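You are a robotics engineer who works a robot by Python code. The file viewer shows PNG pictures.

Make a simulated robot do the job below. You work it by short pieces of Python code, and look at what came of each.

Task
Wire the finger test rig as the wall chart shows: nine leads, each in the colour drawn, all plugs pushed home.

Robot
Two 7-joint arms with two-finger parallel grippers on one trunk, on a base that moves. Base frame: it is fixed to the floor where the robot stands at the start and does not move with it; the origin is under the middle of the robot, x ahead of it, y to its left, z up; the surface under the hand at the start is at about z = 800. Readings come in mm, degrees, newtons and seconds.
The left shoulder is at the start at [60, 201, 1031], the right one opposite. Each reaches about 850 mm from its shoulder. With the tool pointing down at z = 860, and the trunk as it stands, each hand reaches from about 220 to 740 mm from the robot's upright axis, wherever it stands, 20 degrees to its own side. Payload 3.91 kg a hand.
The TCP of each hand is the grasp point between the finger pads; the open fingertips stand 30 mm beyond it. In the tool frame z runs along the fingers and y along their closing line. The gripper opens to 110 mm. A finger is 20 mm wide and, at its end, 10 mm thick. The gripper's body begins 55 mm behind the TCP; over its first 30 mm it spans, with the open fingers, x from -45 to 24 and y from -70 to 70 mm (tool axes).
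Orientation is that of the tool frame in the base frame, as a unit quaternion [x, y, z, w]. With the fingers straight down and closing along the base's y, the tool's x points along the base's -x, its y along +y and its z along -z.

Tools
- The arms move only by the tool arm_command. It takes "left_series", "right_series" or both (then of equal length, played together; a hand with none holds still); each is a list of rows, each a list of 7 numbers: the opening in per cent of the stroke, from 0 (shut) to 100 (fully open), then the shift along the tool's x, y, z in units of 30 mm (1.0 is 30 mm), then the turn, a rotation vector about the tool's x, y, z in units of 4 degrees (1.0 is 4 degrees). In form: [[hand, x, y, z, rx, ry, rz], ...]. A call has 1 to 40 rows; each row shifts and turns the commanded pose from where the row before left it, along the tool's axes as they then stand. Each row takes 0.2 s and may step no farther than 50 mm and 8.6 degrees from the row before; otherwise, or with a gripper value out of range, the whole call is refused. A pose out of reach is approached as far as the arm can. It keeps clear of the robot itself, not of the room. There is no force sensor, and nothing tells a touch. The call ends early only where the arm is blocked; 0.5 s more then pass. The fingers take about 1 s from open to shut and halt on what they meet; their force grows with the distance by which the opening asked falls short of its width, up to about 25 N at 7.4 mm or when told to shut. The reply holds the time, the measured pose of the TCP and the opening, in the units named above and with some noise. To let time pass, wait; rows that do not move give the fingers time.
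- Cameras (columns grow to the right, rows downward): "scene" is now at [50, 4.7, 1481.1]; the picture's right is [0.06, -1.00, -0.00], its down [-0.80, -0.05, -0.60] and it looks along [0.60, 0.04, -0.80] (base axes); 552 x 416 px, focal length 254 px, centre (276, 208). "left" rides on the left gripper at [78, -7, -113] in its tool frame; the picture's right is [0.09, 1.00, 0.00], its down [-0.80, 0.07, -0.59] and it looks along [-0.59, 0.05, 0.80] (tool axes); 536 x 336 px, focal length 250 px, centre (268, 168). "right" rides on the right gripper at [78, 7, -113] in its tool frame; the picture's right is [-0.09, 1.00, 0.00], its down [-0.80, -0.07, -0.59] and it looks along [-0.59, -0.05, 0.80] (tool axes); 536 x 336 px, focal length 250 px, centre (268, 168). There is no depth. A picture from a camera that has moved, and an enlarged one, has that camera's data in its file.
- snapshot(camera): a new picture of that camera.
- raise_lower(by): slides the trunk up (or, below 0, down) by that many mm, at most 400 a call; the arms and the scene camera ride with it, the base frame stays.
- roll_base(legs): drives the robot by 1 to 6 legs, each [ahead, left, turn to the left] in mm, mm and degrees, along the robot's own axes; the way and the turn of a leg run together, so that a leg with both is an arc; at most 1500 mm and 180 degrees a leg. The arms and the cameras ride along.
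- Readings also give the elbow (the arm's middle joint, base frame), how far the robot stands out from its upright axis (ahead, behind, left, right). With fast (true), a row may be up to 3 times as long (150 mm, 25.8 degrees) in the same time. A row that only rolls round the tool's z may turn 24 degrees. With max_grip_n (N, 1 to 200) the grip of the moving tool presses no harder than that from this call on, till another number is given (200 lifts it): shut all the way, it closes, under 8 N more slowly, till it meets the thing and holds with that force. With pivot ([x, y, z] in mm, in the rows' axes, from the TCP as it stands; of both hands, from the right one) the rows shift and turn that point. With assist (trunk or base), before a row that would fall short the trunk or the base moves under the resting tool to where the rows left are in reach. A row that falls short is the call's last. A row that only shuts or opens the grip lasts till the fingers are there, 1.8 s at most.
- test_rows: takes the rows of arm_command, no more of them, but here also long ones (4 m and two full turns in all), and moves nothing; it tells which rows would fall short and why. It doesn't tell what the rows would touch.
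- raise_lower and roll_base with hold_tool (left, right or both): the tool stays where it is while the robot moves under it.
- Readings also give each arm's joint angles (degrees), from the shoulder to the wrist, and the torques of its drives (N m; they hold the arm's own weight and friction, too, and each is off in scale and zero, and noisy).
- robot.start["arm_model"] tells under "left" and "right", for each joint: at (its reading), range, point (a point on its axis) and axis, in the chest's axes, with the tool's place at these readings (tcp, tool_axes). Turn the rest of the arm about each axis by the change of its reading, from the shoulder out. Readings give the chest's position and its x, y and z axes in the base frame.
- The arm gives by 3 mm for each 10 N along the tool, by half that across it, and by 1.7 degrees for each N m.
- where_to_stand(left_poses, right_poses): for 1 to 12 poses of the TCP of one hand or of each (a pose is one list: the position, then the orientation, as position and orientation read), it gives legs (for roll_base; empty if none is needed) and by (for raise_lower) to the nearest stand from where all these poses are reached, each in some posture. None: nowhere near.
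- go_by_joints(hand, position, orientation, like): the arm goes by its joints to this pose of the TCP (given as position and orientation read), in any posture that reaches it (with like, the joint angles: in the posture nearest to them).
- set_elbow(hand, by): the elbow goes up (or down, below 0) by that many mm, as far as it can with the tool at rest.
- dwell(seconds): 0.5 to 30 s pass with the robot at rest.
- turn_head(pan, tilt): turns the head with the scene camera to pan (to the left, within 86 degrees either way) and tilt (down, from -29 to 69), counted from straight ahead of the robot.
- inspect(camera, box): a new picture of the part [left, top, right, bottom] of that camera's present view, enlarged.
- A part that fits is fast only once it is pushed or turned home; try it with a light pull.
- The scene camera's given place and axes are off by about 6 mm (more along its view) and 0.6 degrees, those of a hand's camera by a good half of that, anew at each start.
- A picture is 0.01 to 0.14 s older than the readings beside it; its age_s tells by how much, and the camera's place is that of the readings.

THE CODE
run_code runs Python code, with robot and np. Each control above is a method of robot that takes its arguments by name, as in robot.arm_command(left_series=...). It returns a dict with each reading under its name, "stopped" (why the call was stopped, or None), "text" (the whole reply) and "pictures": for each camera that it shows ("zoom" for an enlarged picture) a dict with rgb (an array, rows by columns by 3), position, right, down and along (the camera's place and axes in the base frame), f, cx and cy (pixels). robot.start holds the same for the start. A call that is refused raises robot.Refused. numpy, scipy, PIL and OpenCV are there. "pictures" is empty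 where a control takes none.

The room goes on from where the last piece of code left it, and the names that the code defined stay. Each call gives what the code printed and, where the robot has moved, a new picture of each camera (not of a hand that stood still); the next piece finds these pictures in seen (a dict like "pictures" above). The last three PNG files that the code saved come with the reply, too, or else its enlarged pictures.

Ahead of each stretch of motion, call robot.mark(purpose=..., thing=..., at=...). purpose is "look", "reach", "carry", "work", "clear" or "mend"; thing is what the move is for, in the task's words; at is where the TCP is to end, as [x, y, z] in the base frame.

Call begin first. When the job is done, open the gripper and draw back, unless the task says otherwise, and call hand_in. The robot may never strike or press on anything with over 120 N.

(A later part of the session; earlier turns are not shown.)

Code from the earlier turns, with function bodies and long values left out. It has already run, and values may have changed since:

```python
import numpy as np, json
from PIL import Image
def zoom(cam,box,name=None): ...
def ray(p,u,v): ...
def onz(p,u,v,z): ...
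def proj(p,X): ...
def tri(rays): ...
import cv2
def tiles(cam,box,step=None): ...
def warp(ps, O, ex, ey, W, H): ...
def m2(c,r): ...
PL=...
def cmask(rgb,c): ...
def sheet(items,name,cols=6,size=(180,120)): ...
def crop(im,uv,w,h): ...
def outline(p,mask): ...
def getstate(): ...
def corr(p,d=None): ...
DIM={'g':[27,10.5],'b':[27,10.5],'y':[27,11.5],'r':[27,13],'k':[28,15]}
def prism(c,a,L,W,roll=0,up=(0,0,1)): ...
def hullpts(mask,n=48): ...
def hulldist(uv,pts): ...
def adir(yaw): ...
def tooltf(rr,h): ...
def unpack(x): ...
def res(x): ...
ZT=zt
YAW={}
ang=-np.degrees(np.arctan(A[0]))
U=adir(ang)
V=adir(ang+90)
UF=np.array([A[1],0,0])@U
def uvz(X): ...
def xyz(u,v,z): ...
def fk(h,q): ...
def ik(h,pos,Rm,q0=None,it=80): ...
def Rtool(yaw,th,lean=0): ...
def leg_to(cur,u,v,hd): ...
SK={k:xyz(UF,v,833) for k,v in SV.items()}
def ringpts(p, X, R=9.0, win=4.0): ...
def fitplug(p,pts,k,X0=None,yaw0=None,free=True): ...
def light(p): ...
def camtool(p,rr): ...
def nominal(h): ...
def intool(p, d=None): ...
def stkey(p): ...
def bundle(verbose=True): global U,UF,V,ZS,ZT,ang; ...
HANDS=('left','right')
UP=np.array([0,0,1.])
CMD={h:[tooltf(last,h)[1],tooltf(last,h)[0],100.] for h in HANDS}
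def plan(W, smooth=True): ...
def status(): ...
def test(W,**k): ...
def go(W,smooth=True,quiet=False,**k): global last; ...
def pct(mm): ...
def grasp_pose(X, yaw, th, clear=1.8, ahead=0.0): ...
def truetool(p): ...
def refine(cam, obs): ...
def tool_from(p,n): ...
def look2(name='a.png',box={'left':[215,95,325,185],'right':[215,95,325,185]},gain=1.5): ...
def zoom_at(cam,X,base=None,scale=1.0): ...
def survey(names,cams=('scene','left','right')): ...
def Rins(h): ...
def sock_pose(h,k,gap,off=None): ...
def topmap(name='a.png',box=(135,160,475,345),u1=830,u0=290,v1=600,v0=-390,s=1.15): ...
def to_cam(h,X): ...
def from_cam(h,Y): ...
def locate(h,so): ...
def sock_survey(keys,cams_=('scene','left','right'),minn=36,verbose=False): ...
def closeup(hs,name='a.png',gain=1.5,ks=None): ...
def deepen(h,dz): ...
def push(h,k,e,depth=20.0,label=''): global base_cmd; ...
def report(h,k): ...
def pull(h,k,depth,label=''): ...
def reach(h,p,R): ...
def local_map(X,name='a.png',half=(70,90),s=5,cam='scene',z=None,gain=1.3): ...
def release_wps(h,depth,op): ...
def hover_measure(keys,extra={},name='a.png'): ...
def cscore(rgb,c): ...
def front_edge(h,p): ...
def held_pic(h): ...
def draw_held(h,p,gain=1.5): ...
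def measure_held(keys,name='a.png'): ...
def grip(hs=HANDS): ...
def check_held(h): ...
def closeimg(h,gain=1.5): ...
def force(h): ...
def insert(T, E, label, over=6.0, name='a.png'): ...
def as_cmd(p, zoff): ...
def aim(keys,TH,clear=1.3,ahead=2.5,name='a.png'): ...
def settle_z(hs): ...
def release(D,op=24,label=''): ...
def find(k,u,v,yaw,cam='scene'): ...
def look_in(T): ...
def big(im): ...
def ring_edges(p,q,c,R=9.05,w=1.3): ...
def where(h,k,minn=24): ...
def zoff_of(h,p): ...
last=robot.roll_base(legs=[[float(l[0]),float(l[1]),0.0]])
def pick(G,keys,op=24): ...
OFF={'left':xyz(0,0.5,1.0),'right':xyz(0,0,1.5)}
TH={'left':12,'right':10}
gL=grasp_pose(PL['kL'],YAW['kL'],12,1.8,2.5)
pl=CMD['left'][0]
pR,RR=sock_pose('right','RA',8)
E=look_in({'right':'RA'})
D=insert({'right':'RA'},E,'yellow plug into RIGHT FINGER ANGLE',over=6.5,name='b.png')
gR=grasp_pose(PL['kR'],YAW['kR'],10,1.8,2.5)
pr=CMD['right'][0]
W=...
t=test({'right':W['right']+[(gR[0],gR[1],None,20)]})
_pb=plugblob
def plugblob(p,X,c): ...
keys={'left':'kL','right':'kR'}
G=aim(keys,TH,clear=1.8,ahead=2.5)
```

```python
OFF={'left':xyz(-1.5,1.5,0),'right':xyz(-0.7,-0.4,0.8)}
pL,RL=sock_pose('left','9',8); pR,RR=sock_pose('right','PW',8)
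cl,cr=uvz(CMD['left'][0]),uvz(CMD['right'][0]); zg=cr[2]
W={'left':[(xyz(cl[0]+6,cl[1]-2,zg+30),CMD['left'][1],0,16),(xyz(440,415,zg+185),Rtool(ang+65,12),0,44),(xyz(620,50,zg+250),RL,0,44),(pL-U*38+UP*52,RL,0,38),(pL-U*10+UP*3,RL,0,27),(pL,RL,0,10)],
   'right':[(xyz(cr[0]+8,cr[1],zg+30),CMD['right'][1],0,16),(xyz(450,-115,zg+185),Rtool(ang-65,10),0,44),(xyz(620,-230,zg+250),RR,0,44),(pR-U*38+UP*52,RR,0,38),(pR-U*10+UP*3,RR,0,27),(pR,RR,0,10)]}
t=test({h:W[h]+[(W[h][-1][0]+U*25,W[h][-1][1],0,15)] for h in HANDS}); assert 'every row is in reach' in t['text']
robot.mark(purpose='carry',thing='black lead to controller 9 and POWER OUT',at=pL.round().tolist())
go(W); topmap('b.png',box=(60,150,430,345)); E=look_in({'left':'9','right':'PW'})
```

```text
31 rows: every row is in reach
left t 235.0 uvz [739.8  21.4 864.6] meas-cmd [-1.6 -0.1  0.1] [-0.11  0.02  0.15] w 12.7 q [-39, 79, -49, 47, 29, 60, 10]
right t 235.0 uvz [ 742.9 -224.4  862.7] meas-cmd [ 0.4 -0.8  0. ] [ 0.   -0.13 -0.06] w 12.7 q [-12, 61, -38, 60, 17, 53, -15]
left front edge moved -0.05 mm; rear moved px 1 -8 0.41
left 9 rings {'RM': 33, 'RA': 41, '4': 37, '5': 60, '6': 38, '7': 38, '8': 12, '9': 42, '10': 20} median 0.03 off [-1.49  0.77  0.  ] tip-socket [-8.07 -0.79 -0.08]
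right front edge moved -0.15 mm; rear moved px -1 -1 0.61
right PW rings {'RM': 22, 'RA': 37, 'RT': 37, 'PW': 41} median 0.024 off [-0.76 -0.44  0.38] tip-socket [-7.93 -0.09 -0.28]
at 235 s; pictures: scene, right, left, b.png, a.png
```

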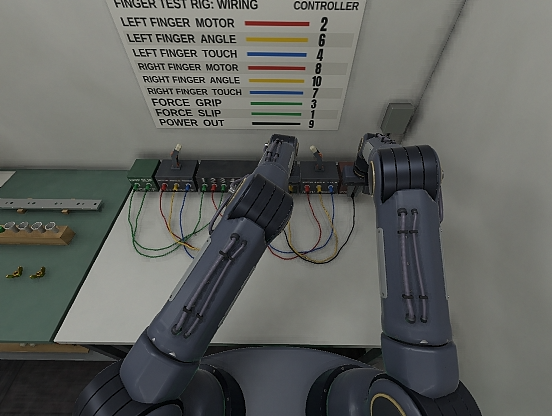

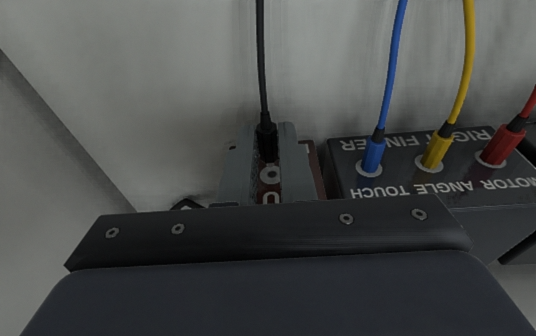

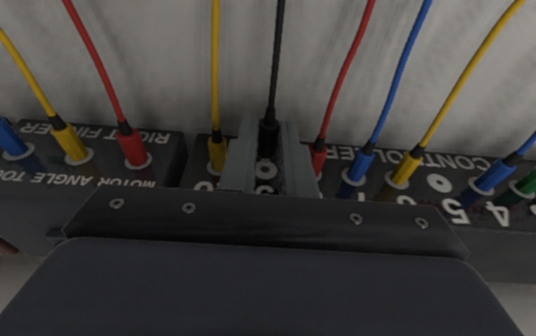

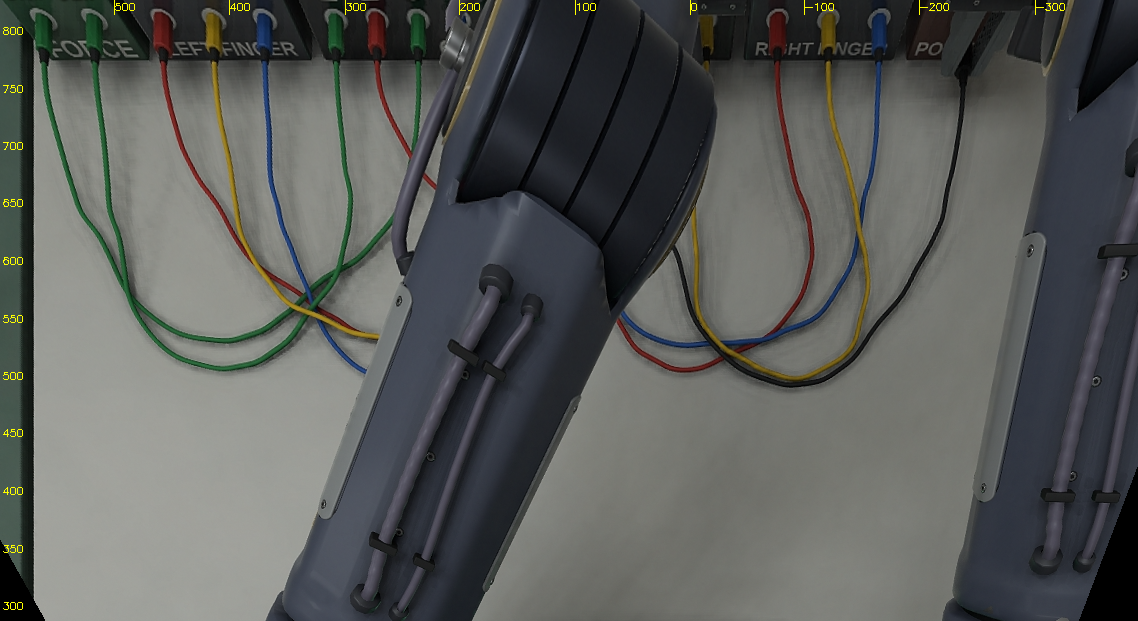

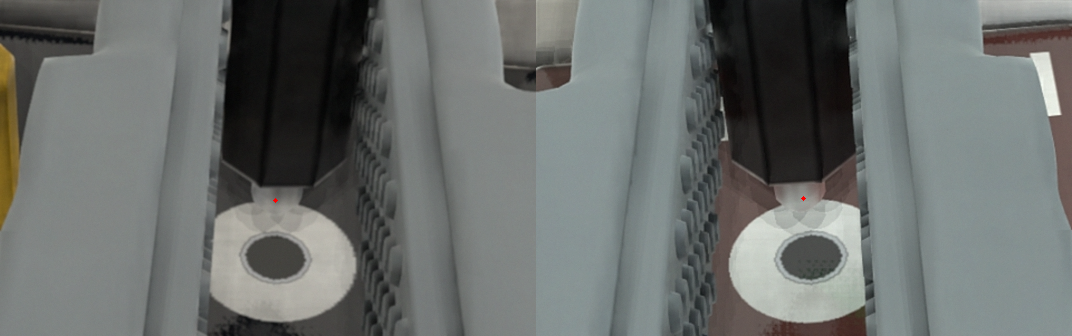

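```python
D=insert({'left':'9','right':'PW'},E,'black plugs into controller 9 and POWER OUT',over=6.8)
```

```text
left 9 rings {'RM': 29, 'RA': 38, '4': 35, '5': 60, '6': 37, '7': 38, '8': 17, '9': 13, '10': 22} median 0.033 off [-7.58  0.73  0.04] tip-socket [10.33 -0.03 -0.41]
   lag [-6.08 -0.03  0.04] axial N 12.8 w 12.7
   slip -0.25 seated depth 9.72
right PW rings {'RM': 21, 'RA': 37, 'RT': 37, 'PW': 13} median 0.031 off [-7.57 -0.45  1.46] tip-socket [9.44 0.28 0.46]
   lag [-6.81 -0.01  1.08] axial N 20.3 w 12.7
   slip -0.2 seated depth 9.66
left 9 rings {'RM': 29, 'RA': 39, '4': 36, '5': 60, '6': 38, '7': 38, '8': 17, '9': 12, '10': 22} median 0.03 off [ 0.23  0.89 -0.4 ] tip-socket [10.35 -0.03 -0.3 ]
   lag [ 1.73  0.12 -0.4 ] axial N -0.9 w 12.7
right PW rings {'RM': 20, 'RA': 38, 'RT': 38, 'PW': 15} median 0.026 off [ 0.96 -0.48  1.02] tip-socket [9.36 0.24 0.64]
   lag [ 1.72 -0.04  0.64] axial N -0.9 w 12.7
holds
at 238 s; pictures: scene, right, left, a.png
```

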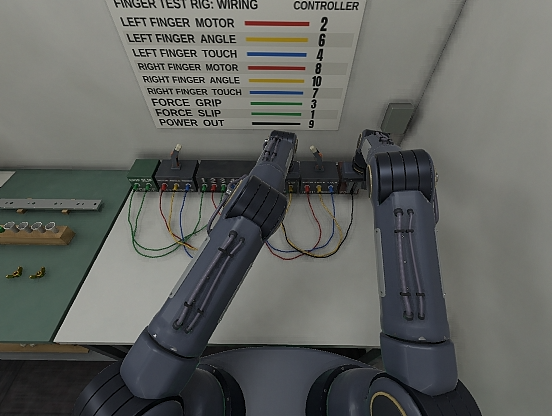

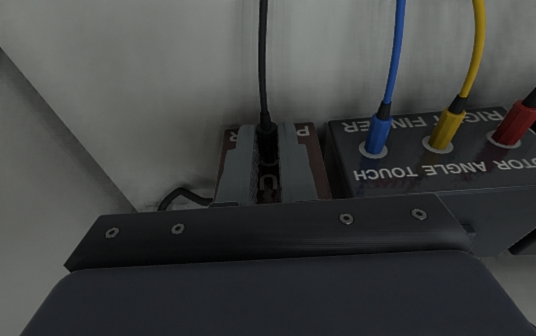

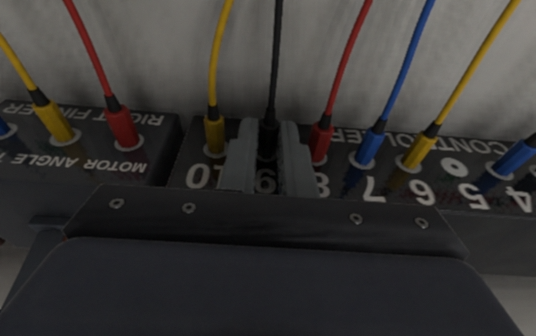

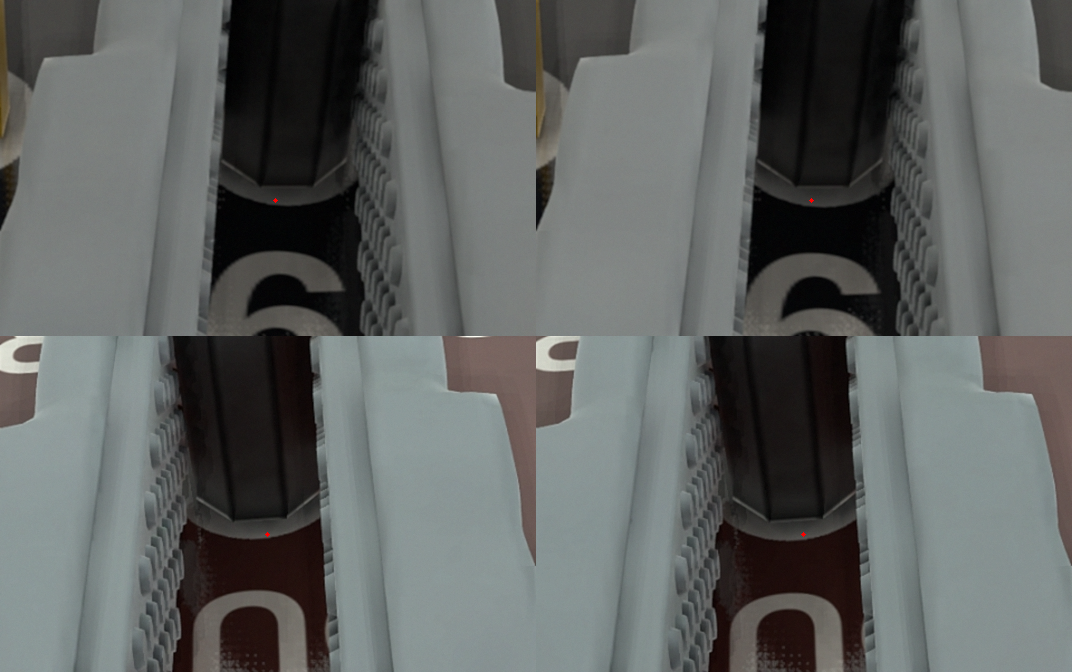

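```python
release(D,op=22,label='black plugs in controller 9 and POWER OUT')
pl=CMD['left'][0]; pr=CMD['right'][0]
W={'left':[(pl+UP*34-U*4,CMD['left'][1],None,15),(xyz(690,90,965),Rtool(ang,15),None,40),(xyz(560,330,1000),Rtool(ang,20),100,40)],
   'right':[(pr+UP*34-U*4,CMD['right'][1],None,15),(xyz(690,-222,965),Rtool(ang,15),None,40),(xyz(560,-215,1000),Rtool(ang,20),100,40)]}
t=test(W); assert 'every row is in reach' in t['text']
robot.mark(purpose='clear',thing='finger test rig',at=W['left'][-1][0].round().tolist())
go(W); topmap('a.png',box=(60,150,430,345))
T=tiles('scene',[120,150,375,219])
for p in T: p['cam']='scene'
img=warp([corr(p) for p in T],xyz(UF,590,890),-V/1.35,[0,0,-1/1.35],1170,190); Image.fromarray(np.clip(img*1.4,0,255).astype(np.uint8)).save('b.png')
```

```text
15 rows: every row is in reach
left t 243.1 uvz [559.4 332.  998.9] meas-cmd [-0.6  2.  -1.1] [-0.05  0.24 -0.05] w 109.9 q [-48, 25, -68, 105, 15, 41, -27]
right t 243.1 uvz [ 559.5 -214.8 1000.8] meas-cmd [-0.5  0.2  0.8] [-0.04  0.13 -0.05] w 109.9 q [-49, 21, -58, 108, 1, 38, -8]
at 243 s; pictures: scene, right, left, a.png, b.png
```

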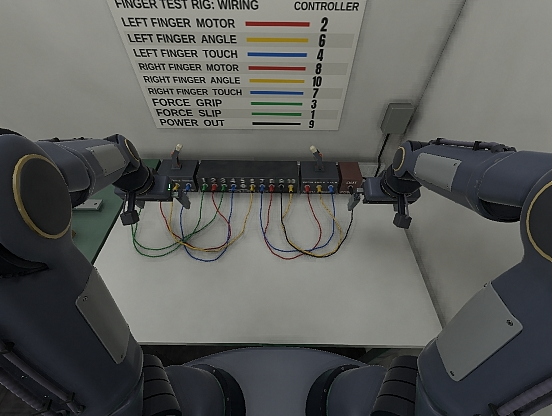

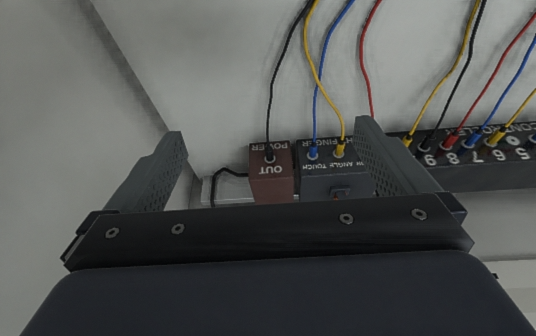

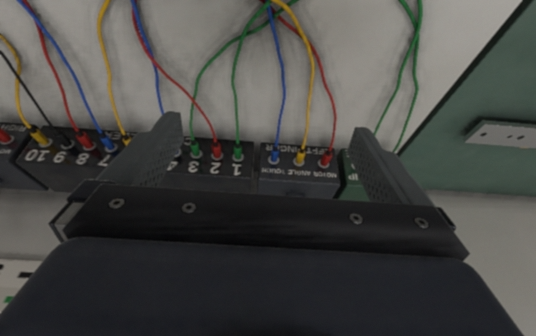

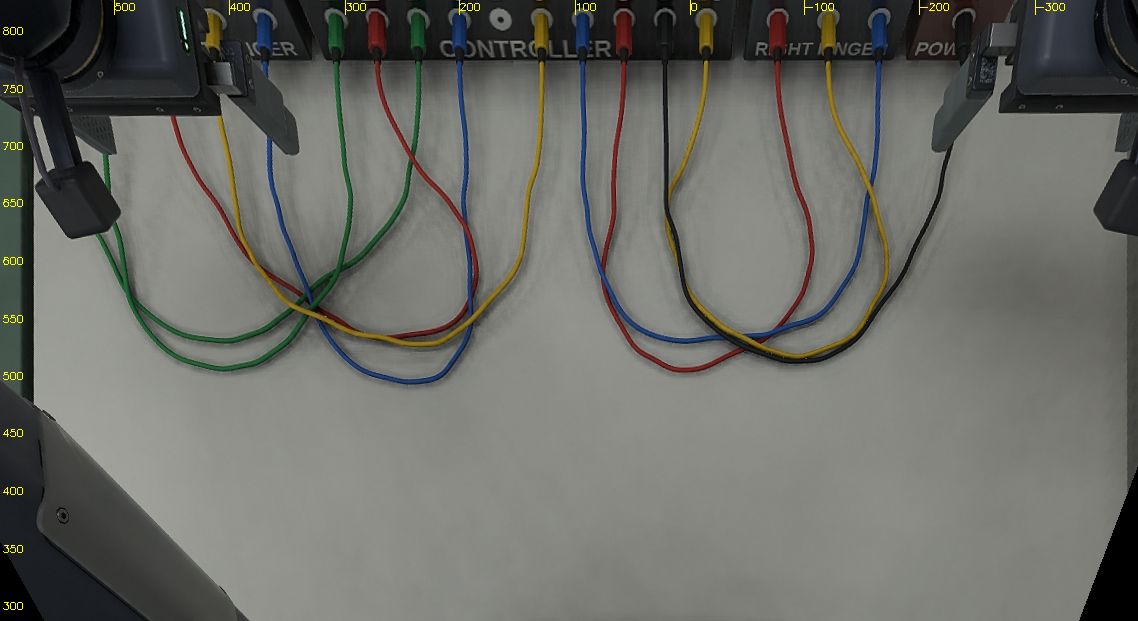

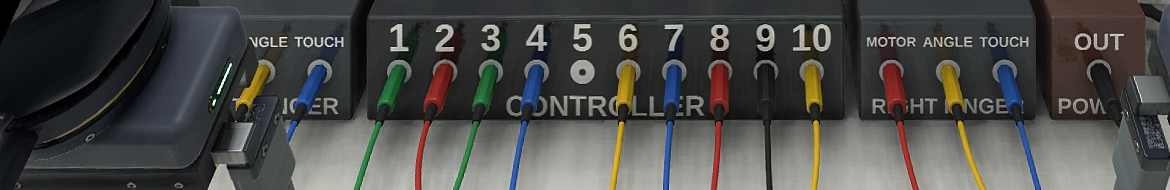

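```python
zoom('scene',[105,0,350,135],'a.png')
COL={'LM':'r','LA':'y','LT':'b','1':'g','2':'r','3':'g','4':'b','6':'y','7':'b','8':'r','9':'k','10':'y','RM':'r','RA':'y','RT':'b','PW':'k'}
items=[]
for k,c in COL.items():
    cam='left' if k in('LM','LA','LT','1','2','3') else 'right' if k in('RA','RT','PW') else 'scene'
    p=zoom_at(cam,SK[k]-U*10); q=corr(p); s=p['f']/((SK[k]-q['position'])@q['along'])
    im=crop(np.clip(p['rgb']*1.6,0,255).astype(np.uint8),proj(q,SK[k]-U*9),48*s,48*s)
    if cam!='scene': im=im[::-1,::-1].copy()
    items.append((im,k))
sheet(items,'b.png',cols=6,size=(190,190))
```

```text
at 243 s; pictures: a.png, b.png
```

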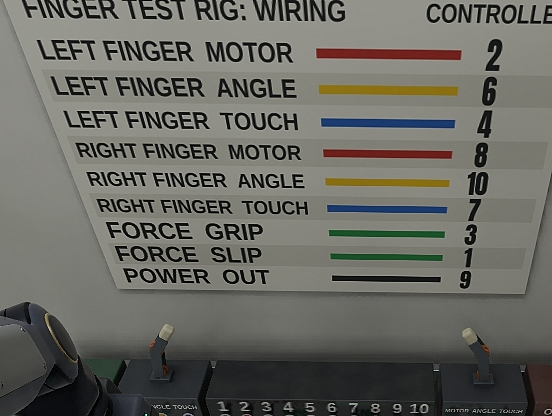

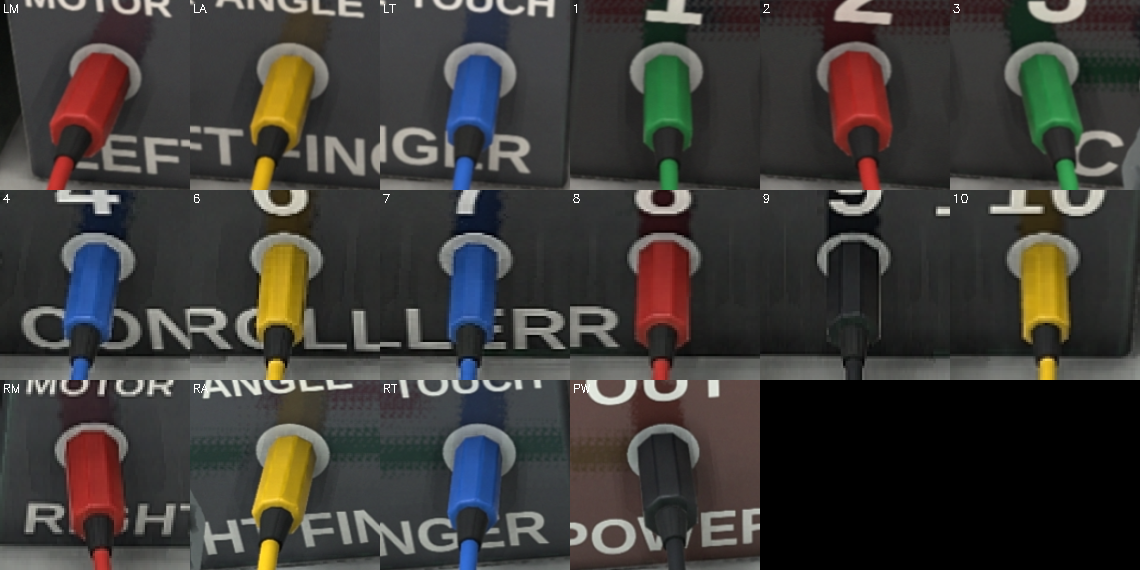

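Request:
hand_in()

```text
Handed in.
```

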